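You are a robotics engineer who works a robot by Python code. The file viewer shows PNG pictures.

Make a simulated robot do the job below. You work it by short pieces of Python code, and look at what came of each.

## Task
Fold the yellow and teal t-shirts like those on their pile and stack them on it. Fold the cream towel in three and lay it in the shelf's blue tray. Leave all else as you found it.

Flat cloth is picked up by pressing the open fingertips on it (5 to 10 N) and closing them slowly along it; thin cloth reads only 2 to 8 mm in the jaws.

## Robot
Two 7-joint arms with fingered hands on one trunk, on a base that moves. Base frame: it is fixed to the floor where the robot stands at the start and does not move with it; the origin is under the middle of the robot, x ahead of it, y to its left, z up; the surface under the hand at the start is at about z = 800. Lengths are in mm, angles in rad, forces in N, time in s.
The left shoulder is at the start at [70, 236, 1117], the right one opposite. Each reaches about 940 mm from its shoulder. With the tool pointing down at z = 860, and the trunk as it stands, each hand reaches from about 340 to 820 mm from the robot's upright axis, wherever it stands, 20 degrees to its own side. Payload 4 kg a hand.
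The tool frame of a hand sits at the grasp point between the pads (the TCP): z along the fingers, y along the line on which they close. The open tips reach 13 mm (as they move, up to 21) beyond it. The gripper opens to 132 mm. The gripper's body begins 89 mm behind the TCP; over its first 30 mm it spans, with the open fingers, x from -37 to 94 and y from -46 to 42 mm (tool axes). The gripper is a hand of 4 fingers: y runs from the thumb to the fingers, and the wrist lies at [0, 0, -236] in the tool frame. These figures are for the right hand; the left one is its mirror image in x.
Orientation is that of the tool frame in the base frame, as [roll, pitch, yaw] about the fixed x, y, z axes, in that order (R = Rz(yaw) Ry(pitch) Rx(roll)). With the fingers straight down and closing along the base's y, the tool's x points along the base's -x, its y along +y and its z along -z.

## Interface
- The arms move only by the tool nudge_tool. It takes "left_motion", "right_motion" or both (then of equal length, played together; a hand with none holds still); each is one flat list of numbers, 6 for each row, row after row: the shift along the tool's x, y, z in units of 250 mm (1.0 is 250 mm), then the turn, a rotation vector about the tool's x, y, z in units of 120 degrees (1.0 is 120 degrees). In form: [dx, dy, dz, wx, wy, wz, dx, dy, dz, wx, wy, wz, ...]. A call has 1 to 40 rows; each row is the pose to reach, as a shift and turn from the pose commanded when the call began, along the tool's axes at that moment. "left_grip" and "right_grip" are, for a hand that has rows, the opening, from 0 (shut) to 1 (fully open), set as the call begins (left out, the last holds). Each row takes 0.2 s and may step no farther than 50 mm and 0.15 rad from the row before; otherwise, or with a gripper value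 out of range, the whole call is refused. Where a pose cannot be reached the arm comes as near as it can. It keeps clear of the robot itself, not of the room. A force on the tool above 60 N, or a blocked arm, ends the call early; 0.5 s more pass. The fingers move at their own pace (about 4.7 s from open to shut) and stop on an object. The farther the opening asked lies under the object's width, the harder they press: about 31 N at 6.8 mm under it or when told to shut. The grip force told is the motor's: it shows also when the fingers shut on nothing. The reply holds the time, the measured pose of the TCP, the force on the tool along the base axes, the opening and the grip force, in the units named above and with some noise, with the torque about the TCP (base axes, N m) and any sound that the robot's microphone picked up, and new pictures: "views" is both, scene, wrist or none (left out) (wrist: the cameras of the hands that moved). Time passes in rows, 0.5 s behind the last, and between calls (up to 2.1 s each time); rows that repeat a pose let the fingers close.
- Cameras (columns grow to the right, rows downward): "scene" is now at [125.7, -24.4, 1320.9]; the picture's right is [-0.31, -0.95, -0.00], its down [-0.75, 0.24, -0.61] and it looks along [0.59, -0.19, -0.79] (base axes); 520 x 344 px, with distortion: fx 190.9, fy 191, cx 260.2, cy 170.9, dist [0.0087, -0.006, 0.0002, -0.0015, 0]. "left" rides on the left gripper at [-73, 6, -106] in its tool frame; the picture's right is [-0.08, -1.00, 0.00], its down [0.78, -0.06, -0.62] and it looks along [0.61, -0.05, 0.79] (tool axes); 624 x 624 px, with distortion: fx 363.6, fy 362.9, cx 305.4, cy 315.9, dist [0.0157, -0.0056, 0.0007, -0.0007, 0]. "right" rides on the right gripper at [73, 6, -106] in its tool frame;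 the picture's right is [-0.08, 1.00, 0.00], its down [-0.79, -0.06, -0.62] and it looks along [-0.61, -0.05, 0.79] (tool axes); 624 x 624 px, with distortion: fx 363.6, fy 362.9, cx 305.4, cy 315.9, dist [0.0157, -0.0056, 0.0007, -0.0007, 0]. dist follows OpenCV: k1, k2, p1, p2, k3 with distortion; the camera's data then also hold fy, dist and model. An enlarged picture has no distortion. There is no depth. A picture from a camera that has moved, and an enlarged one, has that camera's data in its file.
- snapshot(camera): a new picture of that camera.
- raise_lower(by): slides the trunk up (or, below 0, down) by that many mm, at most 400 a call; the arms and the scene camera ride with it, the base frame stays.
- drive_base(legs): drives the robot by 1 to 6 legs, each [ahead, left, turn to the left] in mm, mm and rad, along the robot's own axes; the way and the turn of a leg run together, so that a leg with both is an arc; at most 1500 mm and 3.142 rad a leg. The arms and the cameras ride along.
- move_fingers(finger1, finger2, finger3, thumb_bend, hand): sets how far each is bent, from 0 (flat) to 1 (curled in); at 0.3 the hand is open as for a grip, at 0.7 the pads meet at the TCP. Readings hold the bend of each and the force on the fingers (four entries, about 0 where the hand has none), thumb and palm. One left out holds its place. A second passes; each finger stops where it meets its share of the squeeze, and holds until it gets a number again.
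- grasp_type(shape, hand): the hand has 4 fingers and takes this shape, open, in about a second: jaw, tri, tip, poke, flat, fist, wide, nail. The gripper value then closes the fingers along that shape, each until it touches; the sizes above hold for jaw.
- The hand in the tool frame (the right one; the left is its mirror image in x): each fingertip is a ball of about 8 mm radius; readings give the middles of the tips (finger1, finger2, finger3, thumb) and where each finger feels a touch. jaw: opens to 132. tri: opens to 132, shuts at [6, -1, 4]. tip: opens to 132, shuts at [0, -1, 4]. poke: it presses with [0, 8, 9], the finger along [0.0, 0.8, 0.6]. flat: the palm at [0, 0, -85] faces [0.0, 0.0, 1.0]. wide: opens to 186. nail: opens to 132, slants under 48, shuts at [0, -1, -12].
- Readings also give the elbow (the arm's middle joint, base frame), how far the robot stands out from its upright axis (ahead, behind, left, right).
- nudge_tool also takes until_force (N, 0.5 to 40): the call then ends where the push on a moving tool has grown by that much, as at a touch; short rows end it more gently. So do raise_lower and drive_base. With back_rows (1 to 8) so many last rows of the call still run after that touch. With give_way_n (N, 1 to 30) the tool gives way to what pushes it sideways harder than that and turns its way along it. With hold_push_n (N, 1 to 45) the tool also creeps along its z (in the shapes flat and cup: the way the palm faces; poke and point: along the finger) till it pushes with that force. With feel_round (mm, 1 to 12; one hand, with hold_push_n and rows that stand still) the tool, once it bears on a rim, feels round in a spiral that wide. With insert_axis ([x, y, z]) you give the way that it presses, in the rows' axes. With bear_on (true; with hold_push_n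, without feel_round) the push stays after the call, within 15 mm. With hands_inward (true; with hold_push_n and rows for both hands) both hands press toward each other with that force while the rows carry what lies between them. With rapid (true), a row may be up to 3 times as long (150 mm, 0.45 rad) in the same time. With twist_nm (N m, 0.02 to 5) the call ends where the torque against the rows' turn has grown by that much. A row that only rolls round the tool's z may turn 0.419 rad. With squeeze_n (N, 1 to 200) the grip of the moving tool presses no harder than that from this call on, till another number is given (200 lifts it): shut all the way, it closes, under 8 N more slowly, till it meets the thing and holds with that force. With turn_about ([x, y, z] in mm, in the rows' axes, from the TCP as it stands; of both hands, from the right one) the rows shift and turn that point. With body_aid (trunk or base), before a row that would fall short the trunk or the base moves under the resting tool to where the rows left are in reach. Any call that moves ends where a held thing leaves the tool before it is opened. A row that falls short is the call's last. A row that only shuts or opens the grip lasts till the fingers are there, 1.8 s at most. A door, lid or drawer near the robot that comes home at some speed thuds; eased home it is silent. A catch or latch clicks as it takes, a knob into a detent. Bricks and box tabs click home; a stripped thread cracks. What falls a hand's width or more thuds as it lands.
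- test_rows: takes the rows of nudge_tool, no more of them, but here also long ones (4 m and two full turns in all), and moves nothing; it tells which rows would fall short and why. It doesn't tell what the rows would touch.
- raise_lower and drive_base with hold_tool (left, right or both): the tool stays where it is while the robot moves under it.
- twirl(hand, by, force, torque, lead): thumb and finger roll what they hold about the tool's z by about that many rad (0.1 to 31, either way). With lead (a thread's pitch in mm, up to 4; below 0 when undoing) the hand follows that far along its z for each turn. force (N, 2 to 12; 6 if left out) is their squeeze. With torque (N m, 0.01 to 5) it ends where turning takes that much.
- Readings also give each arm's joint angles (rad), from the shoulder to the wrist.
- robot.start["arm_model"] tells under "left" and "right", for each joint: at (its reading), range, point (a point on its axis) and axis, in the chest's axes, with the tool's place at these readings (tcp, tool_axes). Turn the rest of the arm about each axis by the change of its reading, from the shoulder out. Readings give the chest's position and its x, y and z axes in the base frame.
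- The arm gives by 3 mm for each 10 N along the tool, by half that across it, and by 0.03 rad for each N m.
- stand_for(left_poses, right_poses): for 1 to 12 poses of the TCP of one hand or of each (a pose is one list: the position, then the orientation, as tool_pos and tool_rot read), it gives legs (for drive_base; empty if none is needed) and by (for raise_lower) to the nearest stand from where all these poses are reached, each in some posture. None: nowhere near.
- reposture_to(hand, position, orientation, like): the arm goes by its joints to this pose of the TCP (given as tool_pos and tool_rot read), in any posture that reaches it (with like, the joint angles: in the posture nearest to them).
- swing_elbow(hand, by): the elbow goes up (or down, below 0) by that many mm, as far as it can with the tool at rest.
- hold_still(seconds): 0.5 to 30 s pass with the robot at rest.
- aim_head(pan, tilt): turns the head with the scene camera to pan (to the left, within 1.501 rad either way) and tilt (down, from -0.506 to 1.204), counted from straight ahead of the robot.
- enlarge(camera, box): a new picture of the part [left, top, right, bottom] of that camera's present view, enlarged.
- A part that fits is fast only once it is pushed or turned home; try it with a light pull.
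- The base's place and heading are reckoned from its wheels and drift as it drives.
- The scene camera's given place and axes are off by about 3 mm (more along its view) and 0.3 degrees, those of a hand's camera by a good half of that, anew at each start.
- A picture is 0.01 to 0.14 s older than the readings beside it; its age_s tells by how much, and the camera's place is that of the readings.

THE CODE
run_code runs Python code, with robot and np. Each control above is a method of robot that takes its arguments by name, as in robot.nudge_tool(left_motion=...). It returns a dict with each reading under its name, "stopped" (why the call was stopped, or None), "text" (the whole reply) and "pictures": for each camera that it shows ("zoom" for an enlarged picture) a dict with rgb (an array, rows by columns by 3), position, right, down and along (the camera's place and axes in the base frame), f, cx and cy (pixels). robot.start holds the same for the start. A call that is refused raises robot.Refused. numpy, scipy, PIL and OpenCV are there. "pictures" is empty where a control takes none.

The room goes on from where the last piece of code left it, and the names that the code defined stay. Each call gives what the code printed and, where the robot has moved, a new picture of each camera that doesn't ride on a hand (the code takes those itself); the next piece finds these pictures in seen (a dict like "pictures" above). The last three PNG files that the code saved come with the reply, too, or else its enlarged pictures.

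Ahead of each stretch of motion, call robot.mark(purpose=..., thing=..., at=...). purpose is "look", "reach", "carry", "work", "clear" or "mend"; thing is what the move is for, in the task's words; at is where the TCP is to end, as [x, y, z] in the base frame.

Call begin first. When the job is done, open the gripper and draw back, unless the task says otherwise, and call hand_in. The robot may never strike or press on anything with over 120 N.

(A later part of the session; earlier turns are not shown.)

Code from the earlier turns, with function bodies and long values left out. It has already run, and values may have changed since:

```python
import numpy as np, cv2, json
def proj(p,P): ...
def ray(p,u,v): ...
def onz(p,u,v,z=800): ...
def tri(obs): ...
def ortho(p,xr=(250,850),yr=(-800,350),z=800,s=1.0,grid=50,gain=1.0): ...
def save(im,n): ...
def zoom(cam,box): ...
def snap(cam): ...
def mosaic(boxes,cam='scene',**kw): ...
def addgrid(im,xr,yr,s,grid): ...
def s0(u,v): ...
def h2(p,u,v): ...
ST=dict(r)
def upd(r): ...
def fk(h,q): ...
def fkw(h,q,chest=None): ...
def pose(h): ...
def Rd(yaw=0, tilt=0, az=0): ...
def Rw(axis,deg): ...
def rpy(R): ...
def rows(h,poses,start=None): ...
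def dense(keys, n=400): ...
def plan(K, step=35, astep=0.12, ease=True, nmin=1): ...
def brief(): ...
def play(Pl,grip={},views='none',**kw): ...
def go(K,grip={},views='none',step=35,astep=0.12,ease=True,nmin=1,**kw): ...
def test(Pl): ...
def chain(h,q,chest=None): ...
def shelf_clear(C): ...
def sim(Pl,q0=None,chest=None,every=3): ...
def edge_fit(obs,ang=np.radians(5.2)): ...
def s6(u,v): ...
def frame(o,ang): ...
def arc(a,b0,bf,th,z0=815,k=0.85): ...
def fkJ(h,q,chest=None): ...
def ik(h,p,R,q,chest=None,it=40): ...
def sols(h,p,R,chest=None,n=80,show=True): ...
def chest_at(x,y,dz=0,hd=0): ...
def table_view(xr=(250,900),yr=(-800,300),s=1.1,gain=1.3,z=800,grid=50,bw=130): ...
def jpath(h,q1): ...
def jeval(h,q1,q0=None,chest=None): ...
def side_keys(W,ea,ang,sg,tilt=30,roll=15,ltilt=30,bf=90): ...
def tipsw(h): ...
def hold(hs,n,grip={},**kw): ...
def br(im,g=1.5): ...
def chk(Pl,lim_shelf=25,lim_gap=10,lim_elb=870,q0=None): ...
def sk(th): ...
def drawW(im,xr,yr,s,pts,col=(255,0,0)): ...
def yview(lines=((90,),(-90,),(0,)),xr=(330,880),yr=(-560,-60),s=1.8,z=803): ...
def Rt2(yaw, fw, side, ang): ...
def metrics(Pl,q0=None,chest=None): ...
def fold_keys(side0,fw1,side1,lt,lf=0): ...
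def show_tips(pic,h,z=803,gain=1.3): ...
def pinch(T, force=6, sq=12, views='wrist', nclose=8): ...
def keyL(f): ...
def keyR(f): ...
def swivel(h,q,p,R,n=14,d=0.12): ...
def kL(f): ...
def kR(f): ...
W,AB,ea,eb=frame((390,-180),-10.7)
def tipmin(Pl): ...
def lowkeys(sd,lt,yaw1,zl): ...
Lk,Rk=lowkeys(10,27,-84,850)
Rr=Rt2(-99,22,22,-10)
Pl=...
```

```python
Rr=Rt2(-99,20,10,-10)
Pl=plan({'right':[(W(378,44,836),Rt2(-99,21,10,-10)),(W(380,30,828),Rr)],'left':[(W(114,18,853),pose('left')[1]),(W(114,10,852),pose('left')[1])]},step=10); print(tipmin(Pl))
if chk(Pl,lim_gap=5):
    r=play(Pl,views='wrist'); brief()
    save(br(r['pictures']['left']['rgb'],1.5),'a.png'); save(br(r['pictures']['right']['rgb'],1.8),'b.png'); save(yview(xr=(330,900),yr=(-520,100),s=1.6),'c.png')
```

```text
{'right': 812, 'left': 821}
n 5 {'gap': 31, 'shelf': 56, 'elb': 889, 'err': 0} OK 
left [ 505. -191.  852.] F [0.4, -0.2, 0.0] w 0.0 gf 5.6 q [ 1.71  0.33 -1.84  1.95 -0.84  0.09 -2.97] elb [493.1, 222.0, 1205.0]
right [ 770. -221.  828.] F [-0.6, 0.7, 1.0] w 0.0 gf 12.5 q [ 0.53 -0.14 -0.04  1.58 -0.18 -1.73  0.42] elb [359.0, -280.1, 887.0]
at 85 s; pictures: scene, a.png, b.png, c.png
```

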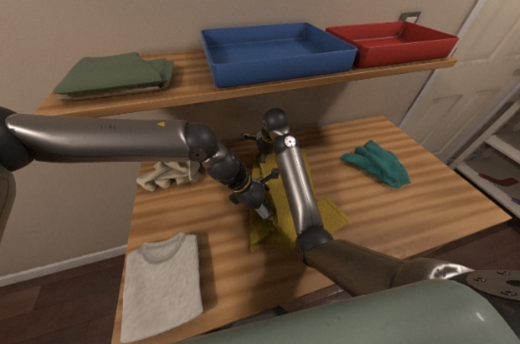

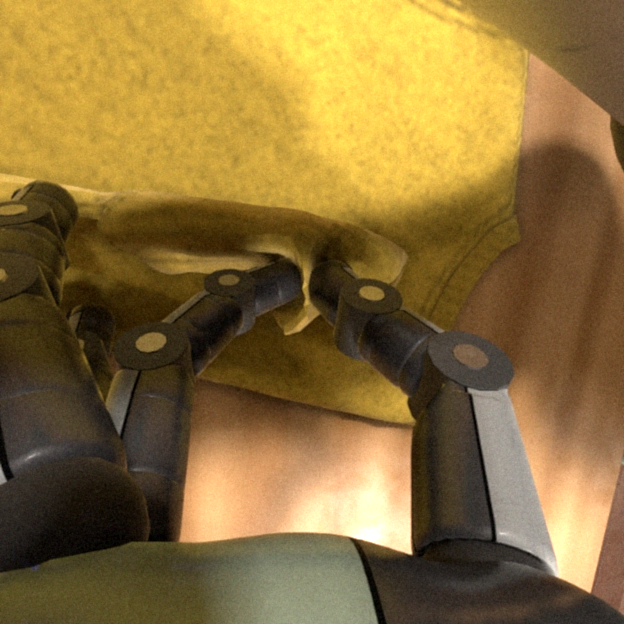

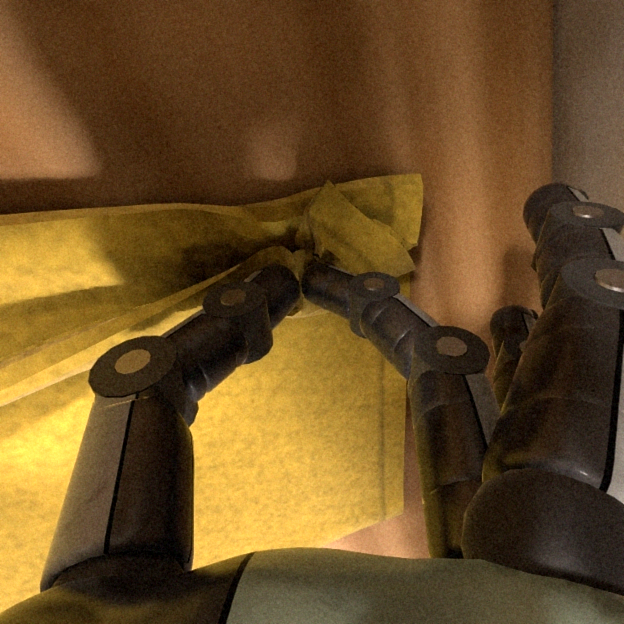

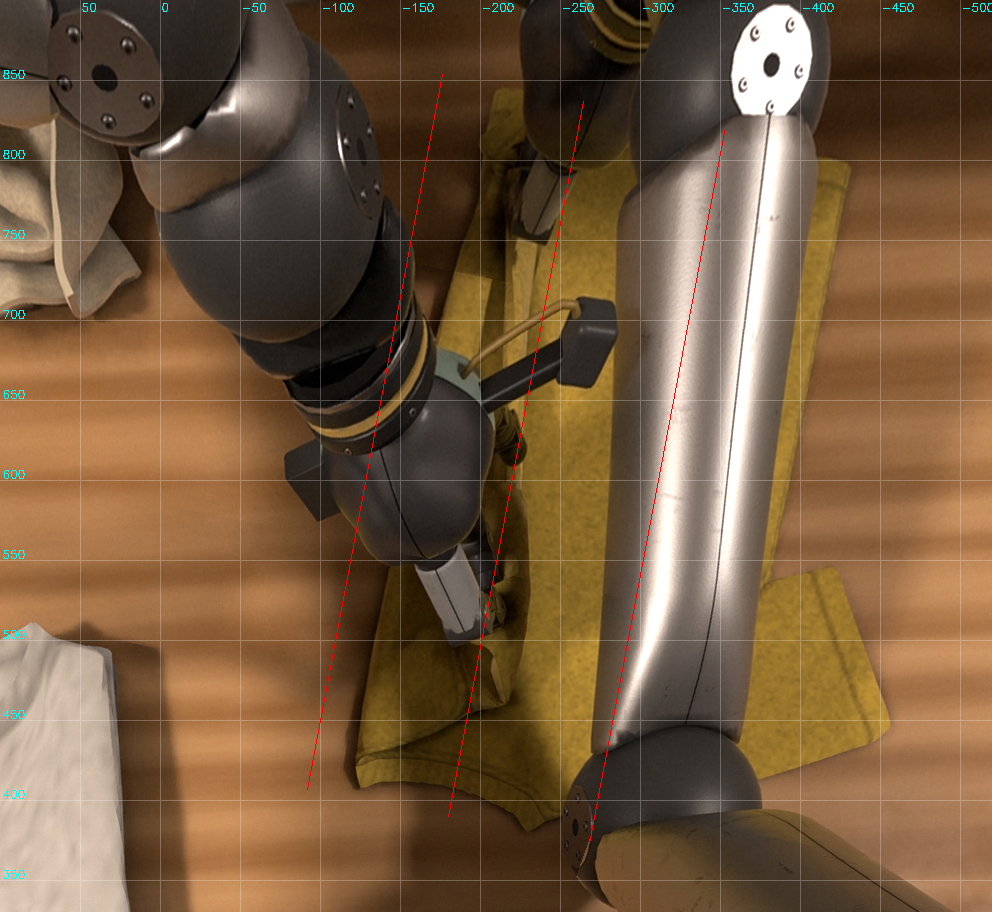

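```python
for dx,dy in [(0,0),(-40,-120),(-50,-220)]:
    ch=(np.array(ST['chest position'])+[dx,dy,0],np.array(ST['chest axes']).T); print('base',dx,dy)
    for fw,sd in [(20,10),(20,35),(15,60),(40,40)]:
        print(' fw,side',fw,sd)
        for q in sols('right',np.array([770,-215,835.]),Rt2(-99,fw,sd,-10),ch,n=40,show=False):
            if q[0]>0 and abs(q[2])<1.9:
                C=chain('right',q,ch); print('    ',np.round(q,2),np.round(C[9]),round(shelf_clear(C)))
```

```text
base 0 0
 fw,side 20 10
     [ 0.55 -0.13 -0.1   1.57 -0.01 -1.74  0.31] [ 365. -282.  891.] 59
 fw,side 20 35
     [ 0.84  0.55 -0.62  1.45 -1.24 -0.41  2.07] [ 404. -497.  984.] 52
 fw,side 15 60
     [ 0.84  0.71 -0.83  1.33 -0.88  0.24  2.02] [ 380. -540.  998.] 117
     [ 0.7   0.52 -0.39  1.24 -1.19  0.01  1.8 ] [ 378. -493.  950.] 128
     [ 0.65  0.33 -0.04  1.16 -1.41 -0.26  1.64] [ 383. -442.  925.] 147
 fw,side 40 40
     [ 0.58  0.7  -0.66  1.75 -0.66 -0.48  1.84] [ 333. -538.  948.] 142
     [ 0.36  0.26 -0.07  1.7  -0.99 -0.73  1.44] [ 306. -417.  863.] 151
     [ 0.44 -0.38  0.61  1.67 -1.19 -1.19  0.81] [ 321. -219.  879.] 151
base -40 -120
 fw,side 20 10
     [ 0.75 -0.25 -0.35  1.2   0.43 -1.59  0.17] [ 367. -355.  942.] 58
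     [ 0.85 -0.38 -0.28  1.    1.15 -1.47 -0.54] [ 379. -313.  980.] 59
     [ 0.95 -0.13 -0.27  0.97 -1.22 -1.42  1.69] [ 415. -398.  992.] 57
     [ 0.76 -0.21 -0.21  1.19 -0.46 -1.59  0.91] [ 374. -371.  944.] 58
 fw,side 20 35
     [ 1.45  0.44 -1.67  1.31 -0.69 -0.05  2.56] [ 444. -568. 1125.] 38
     [ 0.82  0.08 -0.29  1.16 -1.23 -0.86  1.75] [ 393. -468.  953.] 87
     [ 0.71 -0.24  0.22  1.2  -1.11 -1.31  1.22] [ 362. -374.  930.] 97
     [ 0.66 -0.38  0.33  1.3  -0.75 -1.44  0.77] [ 341. -330.  927.] 97
 fw,side 15 60
     [ 1.27  0.55 -1.62  1.23 -0.32  0.33  2.48] [ 417. -604. 1073.] 119
     [ 0.83  0.29 -0.52  1.07 -1.06 -0.1   1.78] [ 385. -536.  959.] 135
     [ 0.83 -0.37  0.93  0.96 -1.29 -1.32  0.9 ] [ 377. -348.  957.] 166
 fw,side 40 40
     [ 1.42  0.54 -1.86  1.56 -0.22 -0.42  2.46] [ 428. -601. 1111.] 121
     [ 0.69  0.37 -0.73  1.53 -0.59 -0.65  1.7 ] [ 347. -557.  926.] 150
     [ 0.46  0.02 -0.22  1.52 -0.67 -0.87  1.17] [ 299. -451.  869.] 151
     [ 0.38 -0.37  0.15  1.54 -0.5  -1.07  0.52] [ 267. -328.  876.] 151
base -50 -220
 fw,side 20 10
     [ 1.09 -0.26 -0.48  0.69 -0.85 -1.28  1.54] [ 415. -446. 1038.] 51
     [ 0.89 -0.38 -0.38  0.89  0.2  -1.45  0.5 ] [ 374. -410.  990.] 59
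     [ 0.94 -0.31 -0.38  0.86 -0.41 -1.43  1.07] [ 390. -433.  999.] 58
 fw,side 20 35
     [ 1.45  0.17 -1.68  1.09 -0.7  -0.06  2.61] [ 453. -577. 1123.] 38
     [ 0.76 -0.27 -0.08  1.06 -0.78 -1.17  1.18] [ 361. -457.  946.] 97
     [ 0.7  -0.38  0.04  1.13 -0.49 -1.28  0.8 ] [ 340. -422.  940.] 97
 fw,side 15 60
     [ 1.17  0.3  -1.4   1.06 -0.48  0.2   2.35] [ 425. -625. 1040.] 121
     [ 0.9   0.12 -0.62  0.93 -0.92 -0.15  1.77] [ 396. -572.  971.] 138
     [ 0.77 -0.38  0.51  0.9  -1.   -1.03  0.91] [ 356. -437.  949.] 166
 fw,side 40 40
     [ 1.24  0.3  -1.58  1.37 -0.35 -0.52  2.33] [ 431. -623. 1057.] 125
     [ 0.71  0.12 -0.75  1.36 -0.44 -0.75  1.52] [ 353. -569.  920.] 151
     [ 0.55 -0.07 -0.46  1.37 -0.38 -0.85  1.12] [ 314. -512.  888.] 151
     [ 0.45 -0.31 -0.2   1.38 -0.24 -0.93  0.64] [ 278. -440.  883.] 151
at 85 s; pictures: none, as the robot has not moved
```

```python
pL,RL=pose('left'); pR,RR=pose('right')
PlA=plan({'left':[(pL+[0,4,6],Rt2(-62,0,-22,-10))],'right':[(pR+[0,8,12],Rt2(-99,26,8,-10))]},step=10); print(tipmin(PlA)); chk(PlA,lim_gap=5); m,q=metrics(PlA)
for dx,dy in [(-65,-40),(-70,-100)]:
    qq=dict(q)
    for s in np.linspace(0,1,8):
        ch=(np.array(ST['chest position'])+[dx*s,dy*s,0],np.array(ST['chest axes']).T)
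        for h in qq: qq[h],e=ik(h,*PlA[h][-1],qq[h],ch)
    print('base',dx,dy,np.round(qq['right'],2),np.round(qq['left'],2))
    for q5 in (None,-1.1):
        q2=dict(qq)
        if q5:
            for _ in range(40):
                _,_,_,J=fkJ('right',q2['right'],ch); w=np.linalg.svd(J)[2][-1]; w*=-np.sign(w[4]); q2['right'],e=ik('right',*PlA['right'][-1],q2['right']+0.06*w,ch)
                if q2['right'][4]<q5: break
        Lk=[(PlA['left'][-1][0],Rt2(-62-15*f,0,-22+62*f*f,-10)) for f in np.linspace(0,1,9)]
        Rk=[(PlA['right'][-1][0],Rt2(-99,26+12*min(1,3*f),8+47*f,-10)) for f in np.linspace(0,1,9)]
        print(' q5',q5); sim({'left':Lk,'right':Rk},q2,ch,every=2)
```

```text
{'left': 821, 'right': 814}
n 6 {'gap': 26, 'shelf': 56, 'elb': 880, 'err': 0} OK 
base -65 -40 [ 0.71 -0.11 -0.23  1.31 -0.13 -1.55  0.55] [ 1.73  0.35 -1.84  1.76 -0.96  0.22 -2.75]
 q5 None
0 gap 43 | l err 0 shelf 71 elb [ 427.  190. 1211.] q [ 1.7  0.3 -1.8  1.8 -1.   0.2 -2.8] | r err 0 shelf 62 elb [ 340. -325.  925.] q [ 0.7 -0.1 -0.2  1.3 -0.1 -1.5  0.5]
2 gap 44 | l err 0 shelf 75 elb [ 429.  172. 1223.] q [ 1.8  0.3 -1.9  1.7 -1.   0.2 -2.8] | r err 0 shelf 92 elb [ 296. -312.  889.] q [ 0.5 -0.2 -0.1  1.5 -0.2 -1.3  0.5]
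4 gap 39 | l err 0 shelf 89 elb [ 432.  112. 1247.] q [ 1.8  0.1 -1.9  1.7 -1.1  0.3 -2.8] | r err 0 shelf 121 elb [ 277. -266.  890.] q [ 0.5 -0.3  0.3  1.5 -0.4 -1.2  0.4]
6 gap 49 | l err 0 shelf 114 elb [ 413.    2. 1264.] q [ 1.9 -0.2 -2.   1.4 -1.3  0.4 -2.8] | r err 0 shelf 148 elb [ 291. -275.  896.] q [ 0.5 -0.3  0.5  1.4 -0.9 -1.1  0.7]
8 gap 108 | l err 122 shelf 62 elb [ 395.  -49. 1256.] q [ 1.9 -0.4 -2.4  1.1 -1.4  0.6 -3. ] | r err 0 shelf 182 elb [ 307. -284.  905.] q [ 0.6 -0.3  0.7  1.3 -1.1 -1.   0.7]
 q5 -1.1
0 gap 92 | l err 0 shelf 71 elb [ 427.  190. 1211.] q [ 1.7  0.3 -1.8  1.8 -1.   0.2 -2.8] | r err 0 shelf 62 elb [ 380. -361.  968.] q [ 0.9 -0.  -0.2  1.1 -1.1 -1.4  1.5]
2 gap 78 | l err 0 shelf 75 elb [ 429.  172. 1223.] q [ 1.8  0.3 -1.9  1.7 -1.   0.2 -2.8] | r err 0 shelf 92 elb [ 343. -413.  927.] q [ 0.7  0.2 -0.3  1.4 -1.  -1.1  1.5]
4 gap 78 | l err 0 shelf 89 elb [ 432.  112. 1247.] q [ 1.8  0.1 -1.9  1.7 -1.1  0.3 -2.8] | r err 0 shelf 121 elb [ 317. -437.  908.] q [ 0.6  0.2 -0.3  1.4 -0.9 -0.9  1.4]
6 gap 78 | l err 0 shelf 114 elb [ 413.    2. 1264.] q [ 1.9 -0.2 -2.   1.4 -1.3  0.4 -2.8] | r err 0 shelf 148 elb [ 302. -443.  897.] q [ 0.6  0.2 -0.2  1.4 -0.9 -0.6  1.4]
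8 gap 108 | l err 122 shelf 62 elb [ 395.  -49. 1256.] q [ 1.9 -0.4 -2.4  1.1 -1.4  0.6 -3. ] | r err 0 shelf 182 elb [ 293. -444.  891.] q [ 0.5  0.2 -0.1  1.3 -0.9 -0.4  1.4]
base -70 -100 [ 0.77 -0.16 -0.34  1.19 -0.09 -1.5   0.63] [ 1.75  0.5  -1.86  1.83 -0.97  0.24 -2.84]
 q5 None
0 gap 58 | l err 0 shelf 72 elb [ 404.  180. 1214.] q [ 1.7  0.5 -1.9  1.8 -1.   0.2 -2.8] | r err 0 shelf 62 elb [ 348. -364.  944.] q [ 0.8 -0.2 -0.3  1.2 -0.1 -1.5  0.6]
2 gap 59 | l err 0 shelf 76 elb [ 409.  163. 1224.] q [ 1.8  0.4 -1.9  1.8 -1.   0.2 -2.9] | r err 0 shelf 92 elb [ 304. -368.  900.] q [ 0.6 -0.2 -0.2  1.4 -0.1 -1.3  0.6]
4 gap 62 | l err 0 shelf 88 elb [ 420.  107. 1249.] q [ 1.8  0.3 -1.9  1.8 -1.1  0.2 -2.9] | r err 0 shelf 121 elb [ 275. -338.  888.] q [ 0.5 -0.3  0.   1.4 -0.3 -1.2  0.5]
6 gap 64 | l err 0 shelf 114 elb [ 419.    0. 1269.] q [ 1.9 -0.  -2.   1.6 -1.3  0.3 -2.9] | r err 0 shelf 148 elb [ 276. -323.  893.] q [ 0.5 -0.3  0.3  1.4 -0.7 -1.   0.6]
8 gap 76 | l err 55 shelf 110 elb [ 387. -109. 1263.] q [ 2.  -0.4 -2.3  1.3 -1.4  0.5 -3. ] | r err 0 shelf 182 elb [ 287. -331.  899.] q [ 0.6 -0.3  0.5  1.3 -1.  -0.9  0.7]
 q5 -1.1
0 gap 92 | l err 0 shelf 72 elb [ 404.  180. 1214.] q [ 1.7  0.5 -1.9  1.8 -1.   0.2 -2.8] | r err 0 shelf 45 elb [ 398. -408. 1007.] q [ 1.  -0.  -0.5  1.  -1.1 -1.3  1.7]
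2 gap 78 | l err 0 shelf 76 elb [ 409.  163. 1224.] q [ 1.8  0.4 -1.9  1.8 -1.   0.2 -2.9] | r err 0 shelf 84 elb [ 366. -468.  960.] q [ 0.9  0.2 -0.6  1.3 -0.9 -1.   1.7]
4 gap 78 | l err 0 shelf 88 elb [ 420.  107. 1249.] q [ 1.8  0.3 -1.9  1.8 -1.1  0.2 -2.9] | r err 0 shelf 120 elb [ 341. -502.  938.] q [ 0.8  0.3 -0.6  1.4 -0.8 -0.8  1.6]
6 gap 78 | l err 0 shelf 114 elb [ 419.    0. 1269.] q [ 1.9 -0.  -2.   1.6 -1.3  0.3 -2.9] | r err 0 shelf 148 elb [ 322. -517.  923.] q [ 0.7  0.3 -0.5  1.4 -0.7 -0.6  1.6]
8 gap 76 | l err 55 shelf 110 elb [ 387. -109. 1263.] q [ 2.  -0.4 -2.3  1.3 -1.4  0.5 -3. ] | r err 0 shelf 181 elb [ 308. -521.  912.] q [ 0.6  0.3 -0.5  1.3 -0.7 -0.3  1.5]
at 85 s; pictures: scene
```

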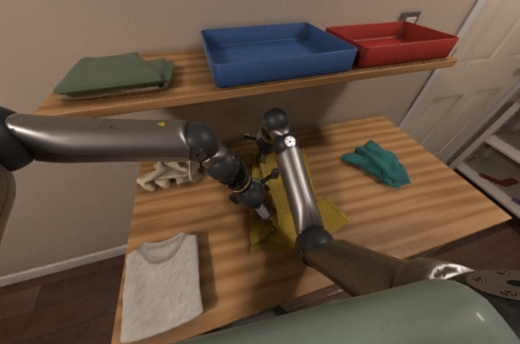

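```python
robot.mark(purpose='mend',thing='yellow t-shirt, turn the left flap over flat',at=W(380,35,838).tolist())
r=play(PlA); 
r=upd(robot.drive_base(legs=[[-68,-95,0]],hold_tool='both')); print(r['stopped'],r['robot x, y, heading'],r['text'].split('\n')[-1]); brief()
fam=swivel('right',ST['right_joint angles'],*pose('right'),n=7,d=0.25)
for q in fam:
    C=chain('right',q); print(np.round(q,2),np.round(C[9]),round(shelf_clear(C)))
```

```text
STOPPED stopped in row 6 (left hand): the arm was blocked (arm near the other arm); the commanded pose is now the measured one
None [22.4, -191.8, -0.0] stops so far: 1
left [ 503. -189.  858.] F [0.3, -0.4, 0.3] w 0.0 gf 6.3 q [ 1.74  0.5  -1.86  1.85 -0.96  0.24 -2.89] elb [404.1, 184.9, 1212.1]
right [ 768. -216.  839.] F [-0.5, 0.5, 0.2] w 0.0 gf 11.8 q [ 0.76 -0.17 -0.31  1.21 -0.08 -1.53  0.6 ] elb [345.0, -361.0, 940.0]
[ 0.86 -0.38 -0.21  1.    1.06 -1.35 -0.54] [ 351. -291.  981.] 61
[ 0.83 -0.34 -0.27  1.04  0.95 -1.41 -0.4 ] [ 350. -304.  970.] 61
[ 0.81 -0.29 -0.32  1.08  0.81 -1.45 -0.24] [ 348. -317.  961.] 61
[ 0.79 -0.25 -0.34  1.13  0.65 -1.48 -0.07] [ 346. -329.  953.] 61
[ 0.77 -0.22 -0.35  1.16  0.47 -1.5   0.1 ] [ 345. -339.  947.] 61
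[ 0.76 -0.2  -0.34  1.18  0.29 -1.51  0.27] [ 344. -347.  943.] 61
[ 0.76 -0.18 -0.32  1.19  0.1  -1.52  0.43] [ 345. -354.  941.] 61
[ 0.76 -0.17 -0.31  1.21 -0.08 -1.53  0.6 ] [ 346. -360.  940.] 59
[ 0.78 -0.15 -0.29  1.19 -0.27 -1.51  0.76] [ 350. -365.  944.] 61
[ 0.8  -0.14 -0.27  1.16 -0.45 -1.5   0.92] [ 356. -370.  949.] 61
[ 0.83 -0.12 -0.27  1.13 -0.63 -1.49  1.09] [ 362. -376.  956.] 61
[ 0.86 -0.1  -0.28  1.09 -0.8  -1.46  1.26] [ 371. -382.  966.] 61
[ 0.91 -0.08 -0.31  1.04 -0.95 -1.41  1.43] [ 380. -389.  978.] 61
[ 0.96 -0.05 -0.38  0.99 -1.08 -1.34  1.6 ] [ 390. -398.  993.] 54
[ 1.02 -0.01 -0.49  0.95 -1.17 -1.24  1.75] [ 400. -407. 1010.] 42
at 90 s; pictures: scene
```

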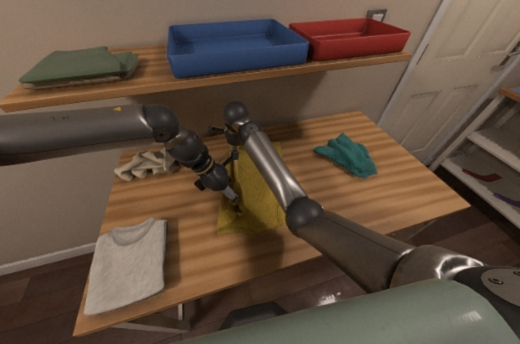

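```python
r=upd(robot.swing_elbow(hand='right',by=45)); brief()
pL,RL=pose('left'); pR,RR=pose('right')
Lk=[(pL+[0,0,2*f],Rt2(-66,6*f,-22+30*f*f,-10)) for f in (.35,.7,1)]
Rk=[(pR+[0,0,6*f],Rt2(-99,26+9*min(1,3*f),8+52*f,-10)) for f in (.35,.7,1)]
Pl=plan({'left':Lk,'right':Rk},step=15,astep=0.1); print(tipmin(Pl))
if ST['right_joint angles'][4]<-0.6 and chk(Pl,lim_gap=20):
    r=play(Pl,views='wrist'); brief()
    save(br(r['pictures']['left']['rgb'],1.5),'a.png'); save(br(r['pictures']['right']['rgb'],1.8),'b.png'); save(yview(xr=(330,900),yr=(-520,100),s=1.6),'c.png')
```

```text
left [ 504. -188.  857.] F [0.2, -0.3, 0.0] w 0.0 gf 5.2 q [ 1.74  0.5  -1.85  1.85 -0.96  0.24 -2.88] elb [404.1, 184.9, 1212.1]
right [ 770. -216.  838.] F [-0.6, 0.3, 0.0] w 0.0 gf 11.7 q [ 0.92 -0.07 -0.33  1.04 -1.02 -1.4   1.52] elb [382.8, -393.1, 980.9]
{'left': 822, 'right': 822}
n 12 {'gap': 96, 'shelf': 65, 'elb': 894, 'err': 0} OK 
left [ 504. -188.  859.] F [0.3, -0.4, 0.0] w 0.0 gf 5.3 q [ 1.98  0.04 -2.04  1.79 -1.18  0.19 -2.59] elb [413.1, 27.9, 1292.8]
right [ 768. -214.  845.] F [-0.3, 0.7, 0.5] w 0.0 gf 12.6 q [ 0.57  0.13 -0.14  1.26 -0.92 -0.37  1.36] elb [301.0, -470.1, 892.9]
at 97 s; pictures: scene, a.png, b.png, c.png
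```

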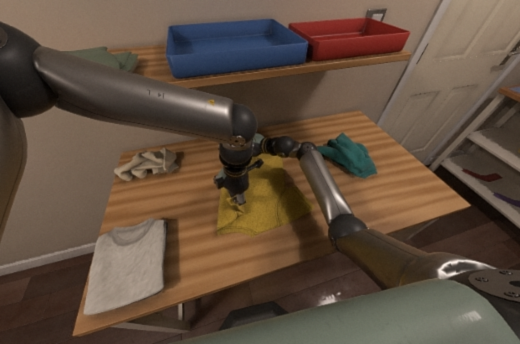

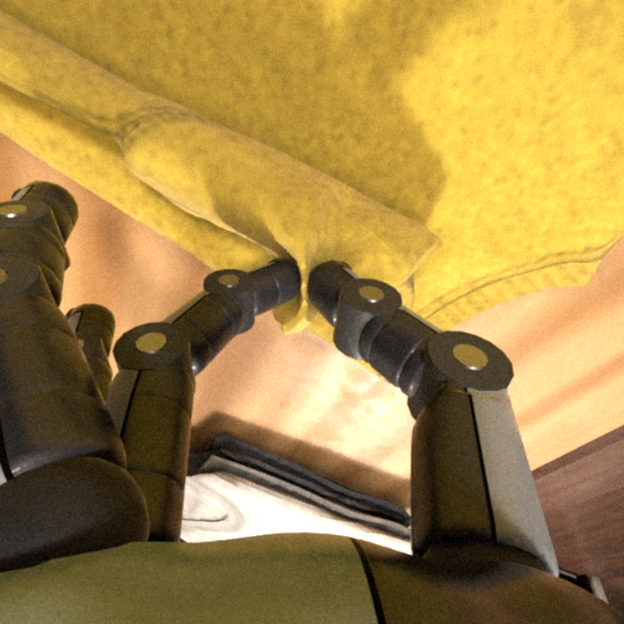

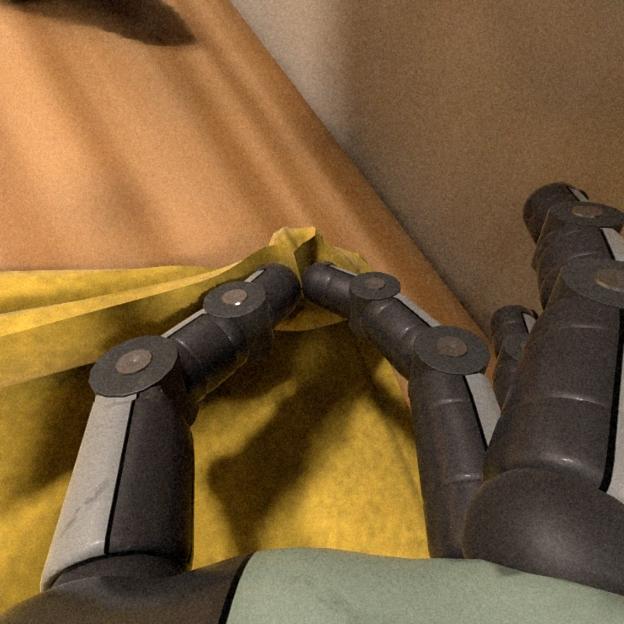

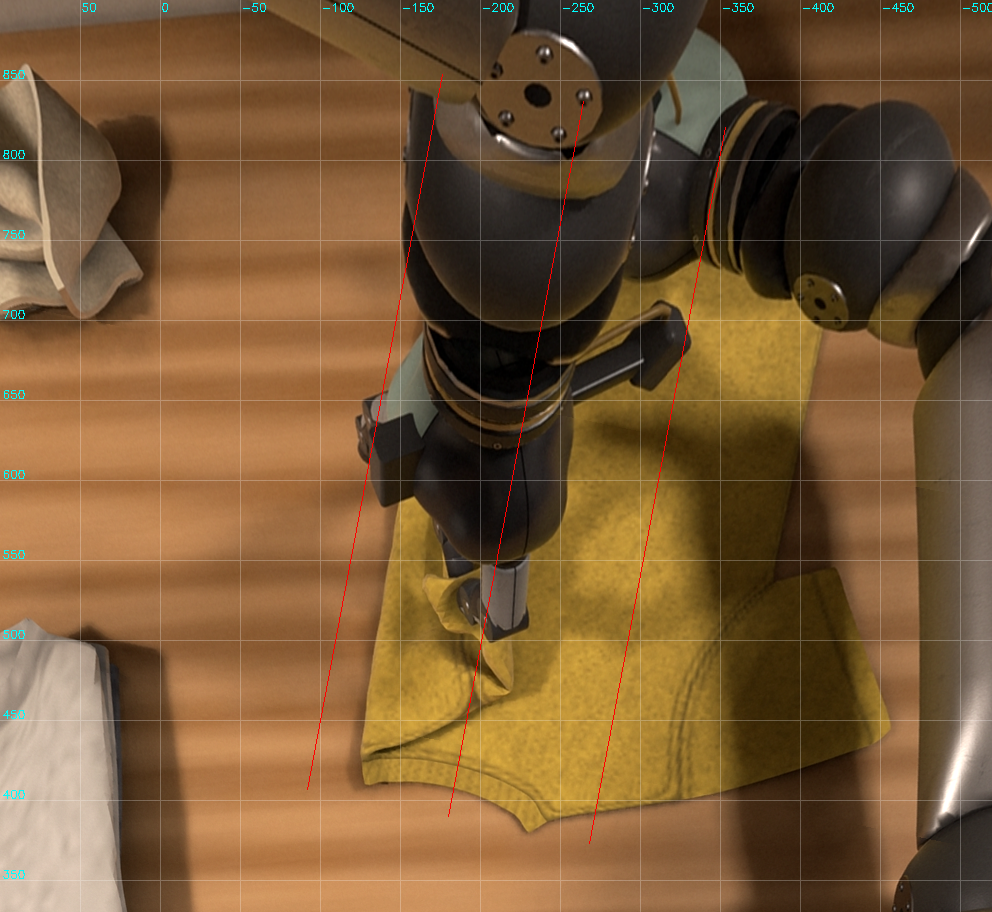

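```python
HB=np.array([[x,y,z] for x in(-40,40) for y in(-46,42) for z in(-89,-138)]+[[x,y,-45] for x in(-12,12) for y in(-58,58)]+[[x,y,-236] for x in(-45,45) for y in(-45,45)],float)
def bodymin(Pl):
    o={}
    for h,P in Pl.items():
        s=1 if h=='right' else -1
        B=np.vstack([HB,[[s*94,y,z] for y in(-12,24) for z in(-92,-122)]])
        o[h]=round(float(min((B@R.T+p)[:,2].min() for p,R in P)))
    return o
def oL(sd,yaw=-62,fw=12): return Rt2(yaw,fw,sd,-10)
def oR(sd,fw=24): return Rt2(-99,fw,sd,-10)
UL=[(W(114,55,885),oL(14)),(W(114,105,890),oL(20,-58)),(W(114,160,860),oL(24,-55)),(W(114,196,830),oL(25,-55))]
UR=[(W(378,62,856),oR(56,30)),(W(378,92,858),oR(52)),(W(377,122,845),oR(48)),(W(376,141,828),oR(45))]
FL=[(W(114,180,850),oL(38,-58)),(W(114,145,868),oL(48,-62)),(W(114,100,872),oL(50,-66)),(W(114,60,866),oL(50,-70)),(W(114,25,850),oL(48,-72))]
FR=[(W(376,132,840),oR(55)),(W(376,115,850),oR(62)),(W(376,95,852),oR(66)),(W(376,75,848),oR(66)),(W(376,55,840),oR(66))]
for dx,dy in [(0,-60),(10,-110),(20,-150)]:
    qq={h:np.array(ST[h+'_joint angles']) for h in('left','right')}
    for s in np.linspace(0,1,8):
        ch=(np.array(ST['chest position'])+[dx*s,dy*s,0],np.array(ST['chest axes']).T)
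        for h in qq: qq[h],e=ik(h,*pose(h),qq[h],ch)
    Pl=plan({'left':UL+FL,'right':UR+FR},step=22); print(dx,dy,tipmin(Pl),bodymin(Pl)); sim(Pl,qq,ch,every=4)
```

```text
0 -60 {'left': 815, 'right': 814} {'left': 841, 'right': 819}
0 gap 138 | l err 0 shelf 133 elb [ 408.   25. 1304.] q [ 2.   0.2 -2.1  1.9 -1.2  0.1 -2.6] | r err 0 shelf 178 elb [ 312. -494.  897.] q [ 0.6  0.  -0.2  1.2 -0.8 -0.4  1.3]
4 gap 160 | l err 0 shelf 136 elb [ 394.   43. 1326.] q [ 2.1  0.2 -2.2  2.  -1.3  0.  -2.5] | r err 0 shelf 129 elb [ 358. -465.  944.] q [ 0.8 -0.  -0.3  1.  -0.9 -0.6  1.5]
8 gap 164 | l err 0 shelf 131 elb [ 399.   69. 1303.] q [ 2.   0.3 -2.3  2.  -1.3 -0.1 -2.5] | r err 0 shelf 128 elb [ 370. -438.  965.] q [ 0.9 -0.1 -0.3  0.9 -0.8 -0.7  1.4]
12 gap 150 | l err 0 shelf 149 elb [ 417.   -9. 1287.] q [ 2.   0.1 -2.3  1.9 -1.4 -0.1 -2.4] | r err 0 shelf 154 elb [ 364. -442.  955.] q [ 0.8 -0.1 -0.3  0.9 -0.8 -0.5  1.4]
16 gap 96 | l err 0 shelf 194 elb [ 384. -156. 1292.] q [ 2.  -0.4 -2.4  1.8 -1.4  0.2 -2.5] | r err 0 shelf 179 elb [ 352. -466.  937.] q [ 0.8 -0.  -0.2  0.9 -0.9 -0.3  1.4]
20 gap 91 | l err 29 shelf 189 elb [ 388. -165. 1269.] q [ 2.  -0.4 -2.4  1.6 -1.4  0.3 -2.6] | r err 0 shelf 190 elb [ 343. -487.  927.] q [ 0.7  0.  -0.2  1.  -1.  -0.3  1.4]
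21 gap 91 | l err 31 shelf 189 elb [ 389. -165. 1266.] q [ 2.  -0.4 -2.4  1.6 -1.4  0.3 -2.6] | r err 0 shelf 191 elb [ 342. -489.  926.] q [ 0.7  0.  -0.2  1.  -1.  -0.3  1.4]
10 -110 {'left': 815, 'right': 814} {'left': 841, 'right': 819}
0 gap 138 | l err 0 shelf 133 elb [ 406.   21. 1308.] q [ 2.1  0.3 -2.1  2.  -1.2  0.1 -2.7] | r err 0 shelf 178 elb [ 317. -517.  894.] q [ 0.6 -0.  -0.3  1.2 -0.7 -0.5  1.3]
4 gap 160 | l err 0 shelf 136 elb [ 390.   40. 1328.] q [ 2.1  0.4 -2.2  2.1 -1.3 -0.  -2.5] | r err 0 shelf 129 elb [ 362. -485.  943.] q [ 0.8 -0.1 -0.3  1.  -0.8 -0.6  1.4]
8 gap 164 | l err 0 shelf 127 elb [ 392.   67. 1303.] q [ 2.1  0.5 -2.3  2.1 -1.3 -0.2 -2.6] | r err 0 shelf 129 elb [ 376. -457.  969.] q [ 0.9 -0.2 -0.4  0.9 -0.7 -0.7  1.4]
12 gap 156 | l err 0 shelf 142 elb [ 422.  -12. 1289.] q [ 2.   0.2 -2.4  2.  -1.4 -0.2 -2.5] | r err 0 shelf 155 elb [ 370. -462.  959.] q [ 0.8 -0.2 -0.3  0.8 -0.7 -0.5  1.3]
16 gap 107 | l err 0 shelf 184 elb [ 406. -166. 1300.] q [ 2.1 -0.2 -2.4  1.9 -1.4  0.1 -2.4] | r err 0 shelf 180 elb [ 356. -488.  935.] q [ 0.7 -0.1 -0.2  0.9 -0.8 -0.4  1.3]
20 gap 82 | l err 0 shelf 199 elb [ 395. -214. 1278.] q [ 2.  -0.4 -2.4  1.8 -1.4  0.2 -2.5] | r err 0 shelf 191 elb [ 346. -509.  921.] q [ 0.7 -0.1 -0.2  1.  -0.9 -0.4  1.3]
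21 gap 81 | l err 1 shelf 199 elb [ 395. -215. 1276.] q [ 2.  -0.4 -2.4  1.8 -1.4  0.2 -2.5] | r err 0 shelf 192 elb [ 346. -511.  920.] q [ 0.7 -0.1 -0.2  1.  -0.9 -0.4  1.3]
20 -150 {'left': 815, 'right': 814} {'left': 841, 'right': 819}
0 gap 138 | l err 0 shelf 132 elb [ 402.   19. 1309.] q [ 2.1  0.4 -2.2  2.1 -1.2  0.  -2.7] | r err 0 shelf 178 elb [ 322. -536.  893.] q [ 0.6 -0.1 -0.3  1.2 -0.6 -0.5  1.3]
4 gap 160 | l err 0 shelf 136 elb [ 383.   39. 1327.] q [ 2.2  0.5 -2.3  2.2 -1.3 -0.1 -2.6] | r err 0 shelf 129 elb [ 367. -501.  943.] q [ 0.8 -0.2 -0.3  1.  -0.7 -0.7  1.4]
8 gap 164 | l err 0 shelf 122 elb [ 382.   66. 1301.] q [ 2.1  0.6 -2.4  2.1 -1.3 -0.2 -2.7] | r err 0 shelf 129 elb [ 382. -473.  974.] q [ 0.9 -0.3 -0.4  0.8 -0.6 -0.7  1.3]
12 gap 158 | l err 0 shelf 137 elb [ 422.  -12. 1290.] q [ 2.   0.3 -2.4  2.1 -1.4 -0.2 -2.5] | r err 0 shelf 155 elb [ 376. -478.  963.] q [ 0.8 -0.3 -0.4  0.8 -0.6 -0.5  1.3]
16 gap 114 | l err 0 shelf 171 elb [ 422. -175. 1305.] q [ 2.1 -0.1 -2.5  2.  -1.4  0.1 -2.4] | r err 0 shelf 180 elb [ 361. -505.  935.] q [ 0.7 -0.2 -0.3  0.9 -0.8 -0.4  1.3]
20 gap 92 | l err 0 shelf 184 elb [ 414. -227. 1287.] q [ 2.  -0.3 -2.4  1.9 -1.4  0.2 -2.5] | r err 0 shelf 191 elb [ 350. -527.  919.] q [ 0.7 -0.1 -0.2  1.  -0.8 -0.4  1.3]
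21 gap 90 | l err 0 shelf 185 elb [ 413. -230. 1285.] q [ 2.  -0.3 -2.4  1.9 -1.4  0.2 -2.5] | r err 0 shelf 192 elb [ 349. -528.  918.] q [ 0.7 -0.1 -0.2  1.  -0.8 -0.4  1.3]
at 97 s; pictures: none, as the robot has not moved
```

```python
import time
def sim2d(paths,Lb,l=18.,length=None,T=3.0,dt=4e-4,mu=0.4,th=4.,x0=-165.,snap_n=6):
    # paths: B x K x 3 (b,h,roll deg); chain from x0 to held point; last vertex at the pinch, the one before set by the roll
    paths=np.array(paths,float); B=len(paths); Lb=np.broadcast_to(np.array(Lb,float),(B,))
    bh=paths[:,0,0]; N=int(round((bh.max()-x0)/l))+1
    X=np.zeros((B,N,2)); X[:,:,0]=bh[:,None]-l*np.arange(N-1,-1,-1); X[:,:,1]=0; V=np.zeros_like(X)
    g=9810.; ks=6e5; kb=(g*Lb**3/l**4)[:,None,None]; n=int(T/dt); out=[]; K=paths.shape[1]
    I,J=np.meshgrid(np.arange(N),np.arange(N-1),indexing='ij'); mask=((J<I-2)|(J>I+1))[None]
    for s in range(n+1):
        u=min(1,s/(0.85*n))*(K-1); k=min(int(u),K-2); P=paths[:,k]+(u-k)*(paths[:,k+1]-paths[:,k])
        X[:,-1]=P[:,:2]; a=np.radians(P[:,2]); dirv=np.stack([-np.cos(a),-np.sin(a)],1)
        F=np.zeros_like(X); F[...,1]-=g
        D=X[:,1:]-X[:,:-1]; ln=np.linalg.norm(D,axis=2,keepdims=True); f=ks*(ln-l)*D/ln; F[:,:-1]+=f; F[:,1:]-=f
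        c=kb*(X[:,:-2]-2*X[:,1:-1]+X[:,2:]); F[:,:-2]-=c; F[:,1:-1]+=2*c; F[:,2:]-=c
        F[:,-2]+=2*kb[:,0]*(X[:,-1]+l*dirv-X[:,-2])
        if s%4==0:
            w=X[:,:,None]-X[:,None,:-1]; t=np.clip((w*D[:,None]).sum(3)/l**2,0,1); d=w-t[...,None]*D[:,None]; dn=np.linalg.norm(d,axis=3)+1e-6
            pen=np.maximum(0,th-dn)*mask*3e4; fc=pen[...,None]*d/dn[...,None]
            Fc=fc.sum(2); Fc[:,:-1]-=(fc*(1-t)[...,None]).sum(1); Fc[:,1:]-=(fc*t[...,None]).sum(1); Nc=pen.sum(2)
        F+=Fc; Nt=np.maximum(0,-X[...,1])*2e5; F[...,1]+=Nt-(Nt>0)*200*V[...,1]
        V+=dt*(F-12*V); fr=dt*mu*(Nt+Nc); V[...,0]-=np.clip(V[...,0],-fr,fr); V[:,-1]=0; X+=dt*V
        if s%(n//snap_n)==0 and s>0: out.append(X.copy())
    return np.array(out)
def draw2d(O,labels,sc=1.3,xr=(-60,230),zr=130):
    w=int((xr[1]-xr[0])*sc); h=int(zr*sc); B=O.shape[1]; cols=3; im=np.full((int(np.ceil(B/cols))*h,cols*w,3),255,np.uint8)
    for b in range(B):
        ox,oy=(b%cols)*w,(b//cols)*h; sub=im[oy:oy+h,ox:ox+w].copy()
        cv2.line(sub,(int((90-xr[0])*sc),0),(int((90-xr[0])*sc),h),(255,180,180),1)
        for k in range(len(O)):
            p=np.stack([(O[k,b,:,0]-xr[0])*sc,h-6-O[k,b,:,1]*sc],1).astype(np.int32); last=k==len(O)-1
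            cv2.polylines(sub,[p],False,(0,0,200) if last else (170,170,170),2 if last else 1,cv2.LINE_AA)
        cv2.putText(sub,labels[b]+' c=%.0f'%O[-1,b,:-2,0].max(),(3,12),0,0.4,(0,0,0),1); im[oy:oy+h,ox:ox+w]=sub
    return im
g1=[(200,2,0),(165,45,-4),(130,80,-6),(93,108,-9),(49,80,-20),(16,48,-26),(-17,28,-28)]
lo=[(200,2,0),(176,36,0),(140,50,-5),(95,54,-16),(72,52,-22),(50,50,-26),(25,42,-27)]
t0=time.time(); Ls=[20,30,40,50]
O=sim2d([g1]*4+[lo]*4,Ls+Ls); print(time.time()-t0)
save(draw2d(O,['g L%d'%x for x in Ls]+['low L%d'%x for x in Ls]),'a.png')
```

```text
0.8105041980743408
at 97 s; pictures: a.png
```

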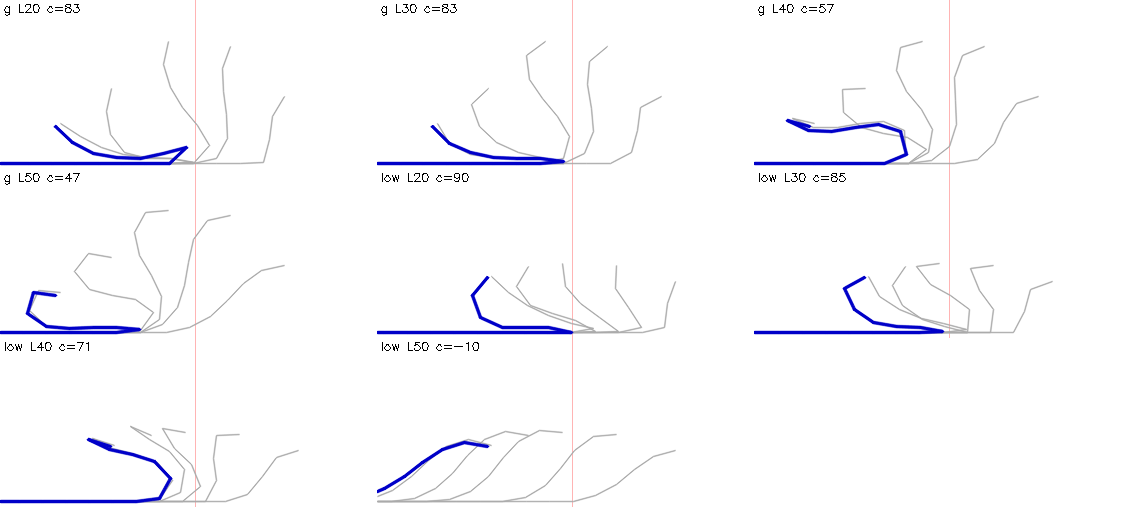

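```python
import inspect
def sim2d(paths,Lb,l=18.,T=4.0,dt=4e-4,mu=0.4,th=4.,x0=-165.,snap_n=8,rel=0.78):
    paths=np.array(paths,float); B=len(paths); Lb=np.broadcast_to(np.array(Lb,float),(B,))
    bh=paths[:,0,0]; N=int(round((bh.max()-x0)/l))+1
    X=np.zeros((B,N,2)); X[:,:,0]=bh[:,None]-l*np.arange(N-1,-1,-1); V=np.zeros_like(X)
    g=9810.; ks=6e5; kb=(g*Lb**3/l**4)[:,None,None]; n=int(T/dt); out=[]; K=paths.shape[1]
    I,J=np.meshgrid(np.arange(N),np.arange(N-1),indexing='ij'); mask=((J<I-2)|(J>I+1))[None]
    for s in range(n+1):
        held=s<rel*n
        u=min(1,s/(0.72*n))*(K-1); k=min(int(u),K-2); P=paths[:,k]+(u-k)*(paths[:,k+1]-paths[:,k])
        if held: X[:,-1]=P[:,:2]
        a=np.radians(P[:,2]); dirv=np.stack([-np.cos(a),-np.sin(a)],1)
        F=np.zeros_like(X); F[...,1]-=g
        D=X[:,1:]-X[:,:-1]; ln=np.linalg.norm(D,axis=2,keepdims=True); f=ks*(ln-l)*D/ln; F[:,:-1]+=f; F[:,1:]-=f
        c=kb*(X[:,:-2]-2*X[:,1:-1]+X[:,2:]); F[:,:-2]-=c; F[:,1:-1]+=2*c; F[:,2:]-=c
        if held: F[:,-2]+=2*kb[:,0]*(X[:,-1]+l*dirv-X[:,-2])
        if s%4==0:
            w=X[:,:,None]-X[:,None,:-1]; t=np.clip((w*D[:,None]).sum(3)/l**2,0,1); d=w-t[...,None]*D[:,None]; dn=np.linalg.norm(d,axis=3)+1e-6
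            pen=np.maximum(0,th-dn)*mask*3e4; fc=pen[...,None]*d/dn[...,None]
            Fc=fc.sum(2); Fc[:,:-1]-=(fc*(1-t)[...,None]).sum(1); Fc[:,1:]-=(fc*t[...,None]).sum(1); Nc=pen.sum(2)
        F+=Fc; Nt=np.maximum(0,-X[...,1])*2e5; F[...,1]+=Nt-(Nt>0)*200*V[...,1]
        V+=dt*(F-12*V); fr=dt*mu*(Nt+Nc); V[...,0]-=np.clip(V[...,0],-fr,fr)
        if held: V[:,-1]=0
        X+=dt*V
        if s%(n//snap_n)==0 and s>0: out.append(X.copy())
    out=np.array(out); out[...,0]-=(out[-1,:,0,0]-(bh-l*(N-1)))[None,:,None]
    return out
def P2(bh,h,be,he,r0,r1):
    fs=np.linspace(0,1,9); b=bh+(be-bh)*(1-np.cos(np.pi*fs))/2*0.5+(be-bh)*fs*0.5
    return [(b[i],2+h*np.sin(np.pi*fs[i])**0.8+he*fs[i]**2,r0+(r1-r0)*min(1,2.5*fs[i])) for i in range(9)]
ps=[];lb=[];LL=[]
for h in(45,60,75):
  for be in(20,0):
    for L in(34,38,42): ps.append(P2(200,h,be,22,25,50)); lb.append('h%d e%d L%d'%(h,be,L)); LL.append(L)
save(draw2d(sim2d(ps,LL),lb,sc=1.1,zr=110),'a.png')
ps=[];lb=[];LL=[]
for h in(22,32,42):
  for be in(55,38):
    for L in(34,38,42): ps.append(P2(148,h,be,16,45,60)); lb.append('h%d e%d L%d'%(h,be,L)); LL.append(L)
save(draw2d(sim2d(ps,LL),lb,sc=1.4,zr=80,xr=(-40,180)),'b.png')
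```

```text
at 97 s; pictures: a.png, b.png
```

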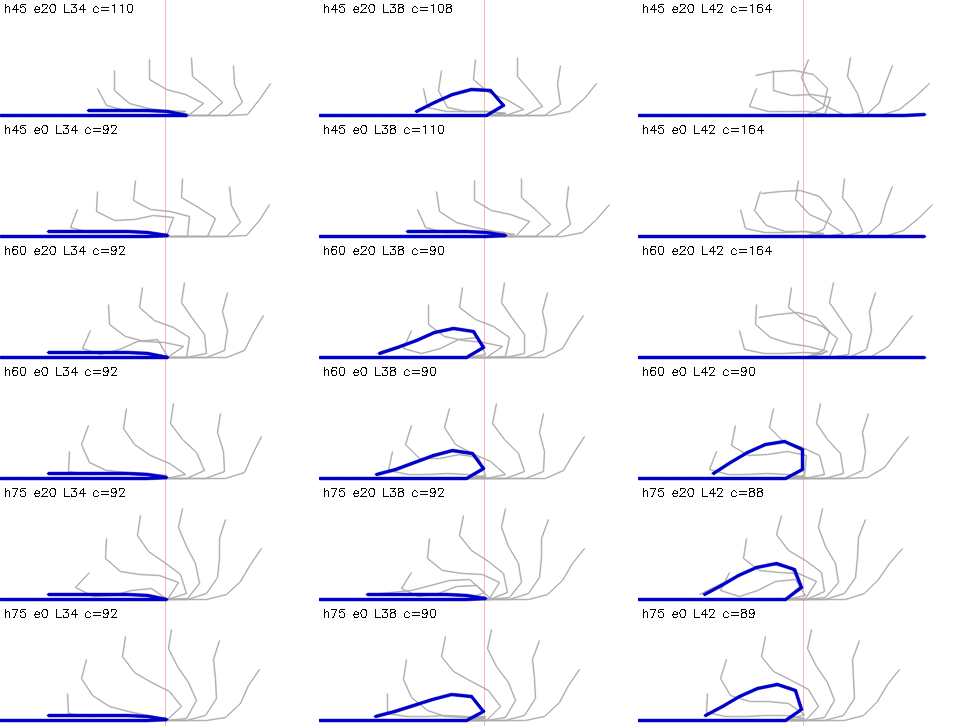

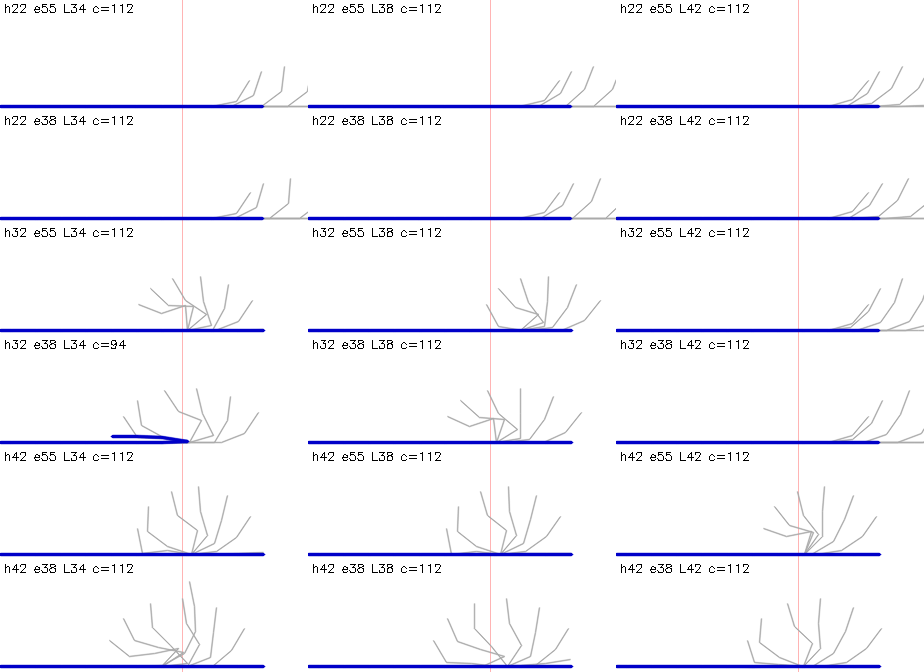

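```python
r=upd(robot.drive_base(legs=[[15,-130,0]],hold_tool='both')); print(r['stopped'],r['robot x, y, heading'],r['text'].split('\n')[-2:]); brief()
r=upd(robot.aim_head(pan=0.1,tilt=0.9))
Pl=plan({'left':UL,'right':UR},step=24); print(tipmin(Pl),bodymin(Pl))
if chk(Pl,lim_gap=20):
    r=play(Pl,views='wrist'); brief()
    save(br(r['pictures']['left']['rgb'],1.3),'a.png'); save(br(r['pictures']['right']['rgb'],1.5),'b.png'); save(yview(xr=(330,900),yr=(-520,100),s=1.6),'c.png')
```

```text
None [31.0, -322.0, -0.003] ['head pan, tilt: [-0.201, 0.848]', 'stops so far: 1']
left [ 504. -189.  859.] F [0.5, -0.4, -0.1] w 0.0 gf 5.8 q [ 2.04  0.38 -2.13  2.08 -1.17  0.08 -2.69] elb [405.9, 18.2, 1302.9]
right [ 768. -215.  844.] F [-0.4, 0.4, 0.4] w 0.0 gf 11.9 q [ 0.55 -0.05 -0.29  1.26 -0.68 -0.48  1.27] elb [311.0, -531.0, 888.0]
{'left': 815, 'right': 813} {'left': 843, 'right': 826}
n 11 {'gap': 138, 'shelf': 117, 'elb': 893, 'err': 0} OK 
left [538.  -9. 830.] F [0.2, -0.5, 0.1] w 0.0 gf 5.5 q [ 2.04  0.58 -2.4   2.1  -1.24 -0.27 -2.68] elb [383.2, 83.0, 1285.1]
right [ 785. -112.  828.] F [-0.1, 0.5, 0.5] w 0.0 gf 11.6 q [ 0.89 -0.27 -0.42  0.77 -0.59 -0.69  1.32] elb [379.1, -454.1, 982.1]
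at 109 s; pictures: scene, a.png, b.png, c.png
```

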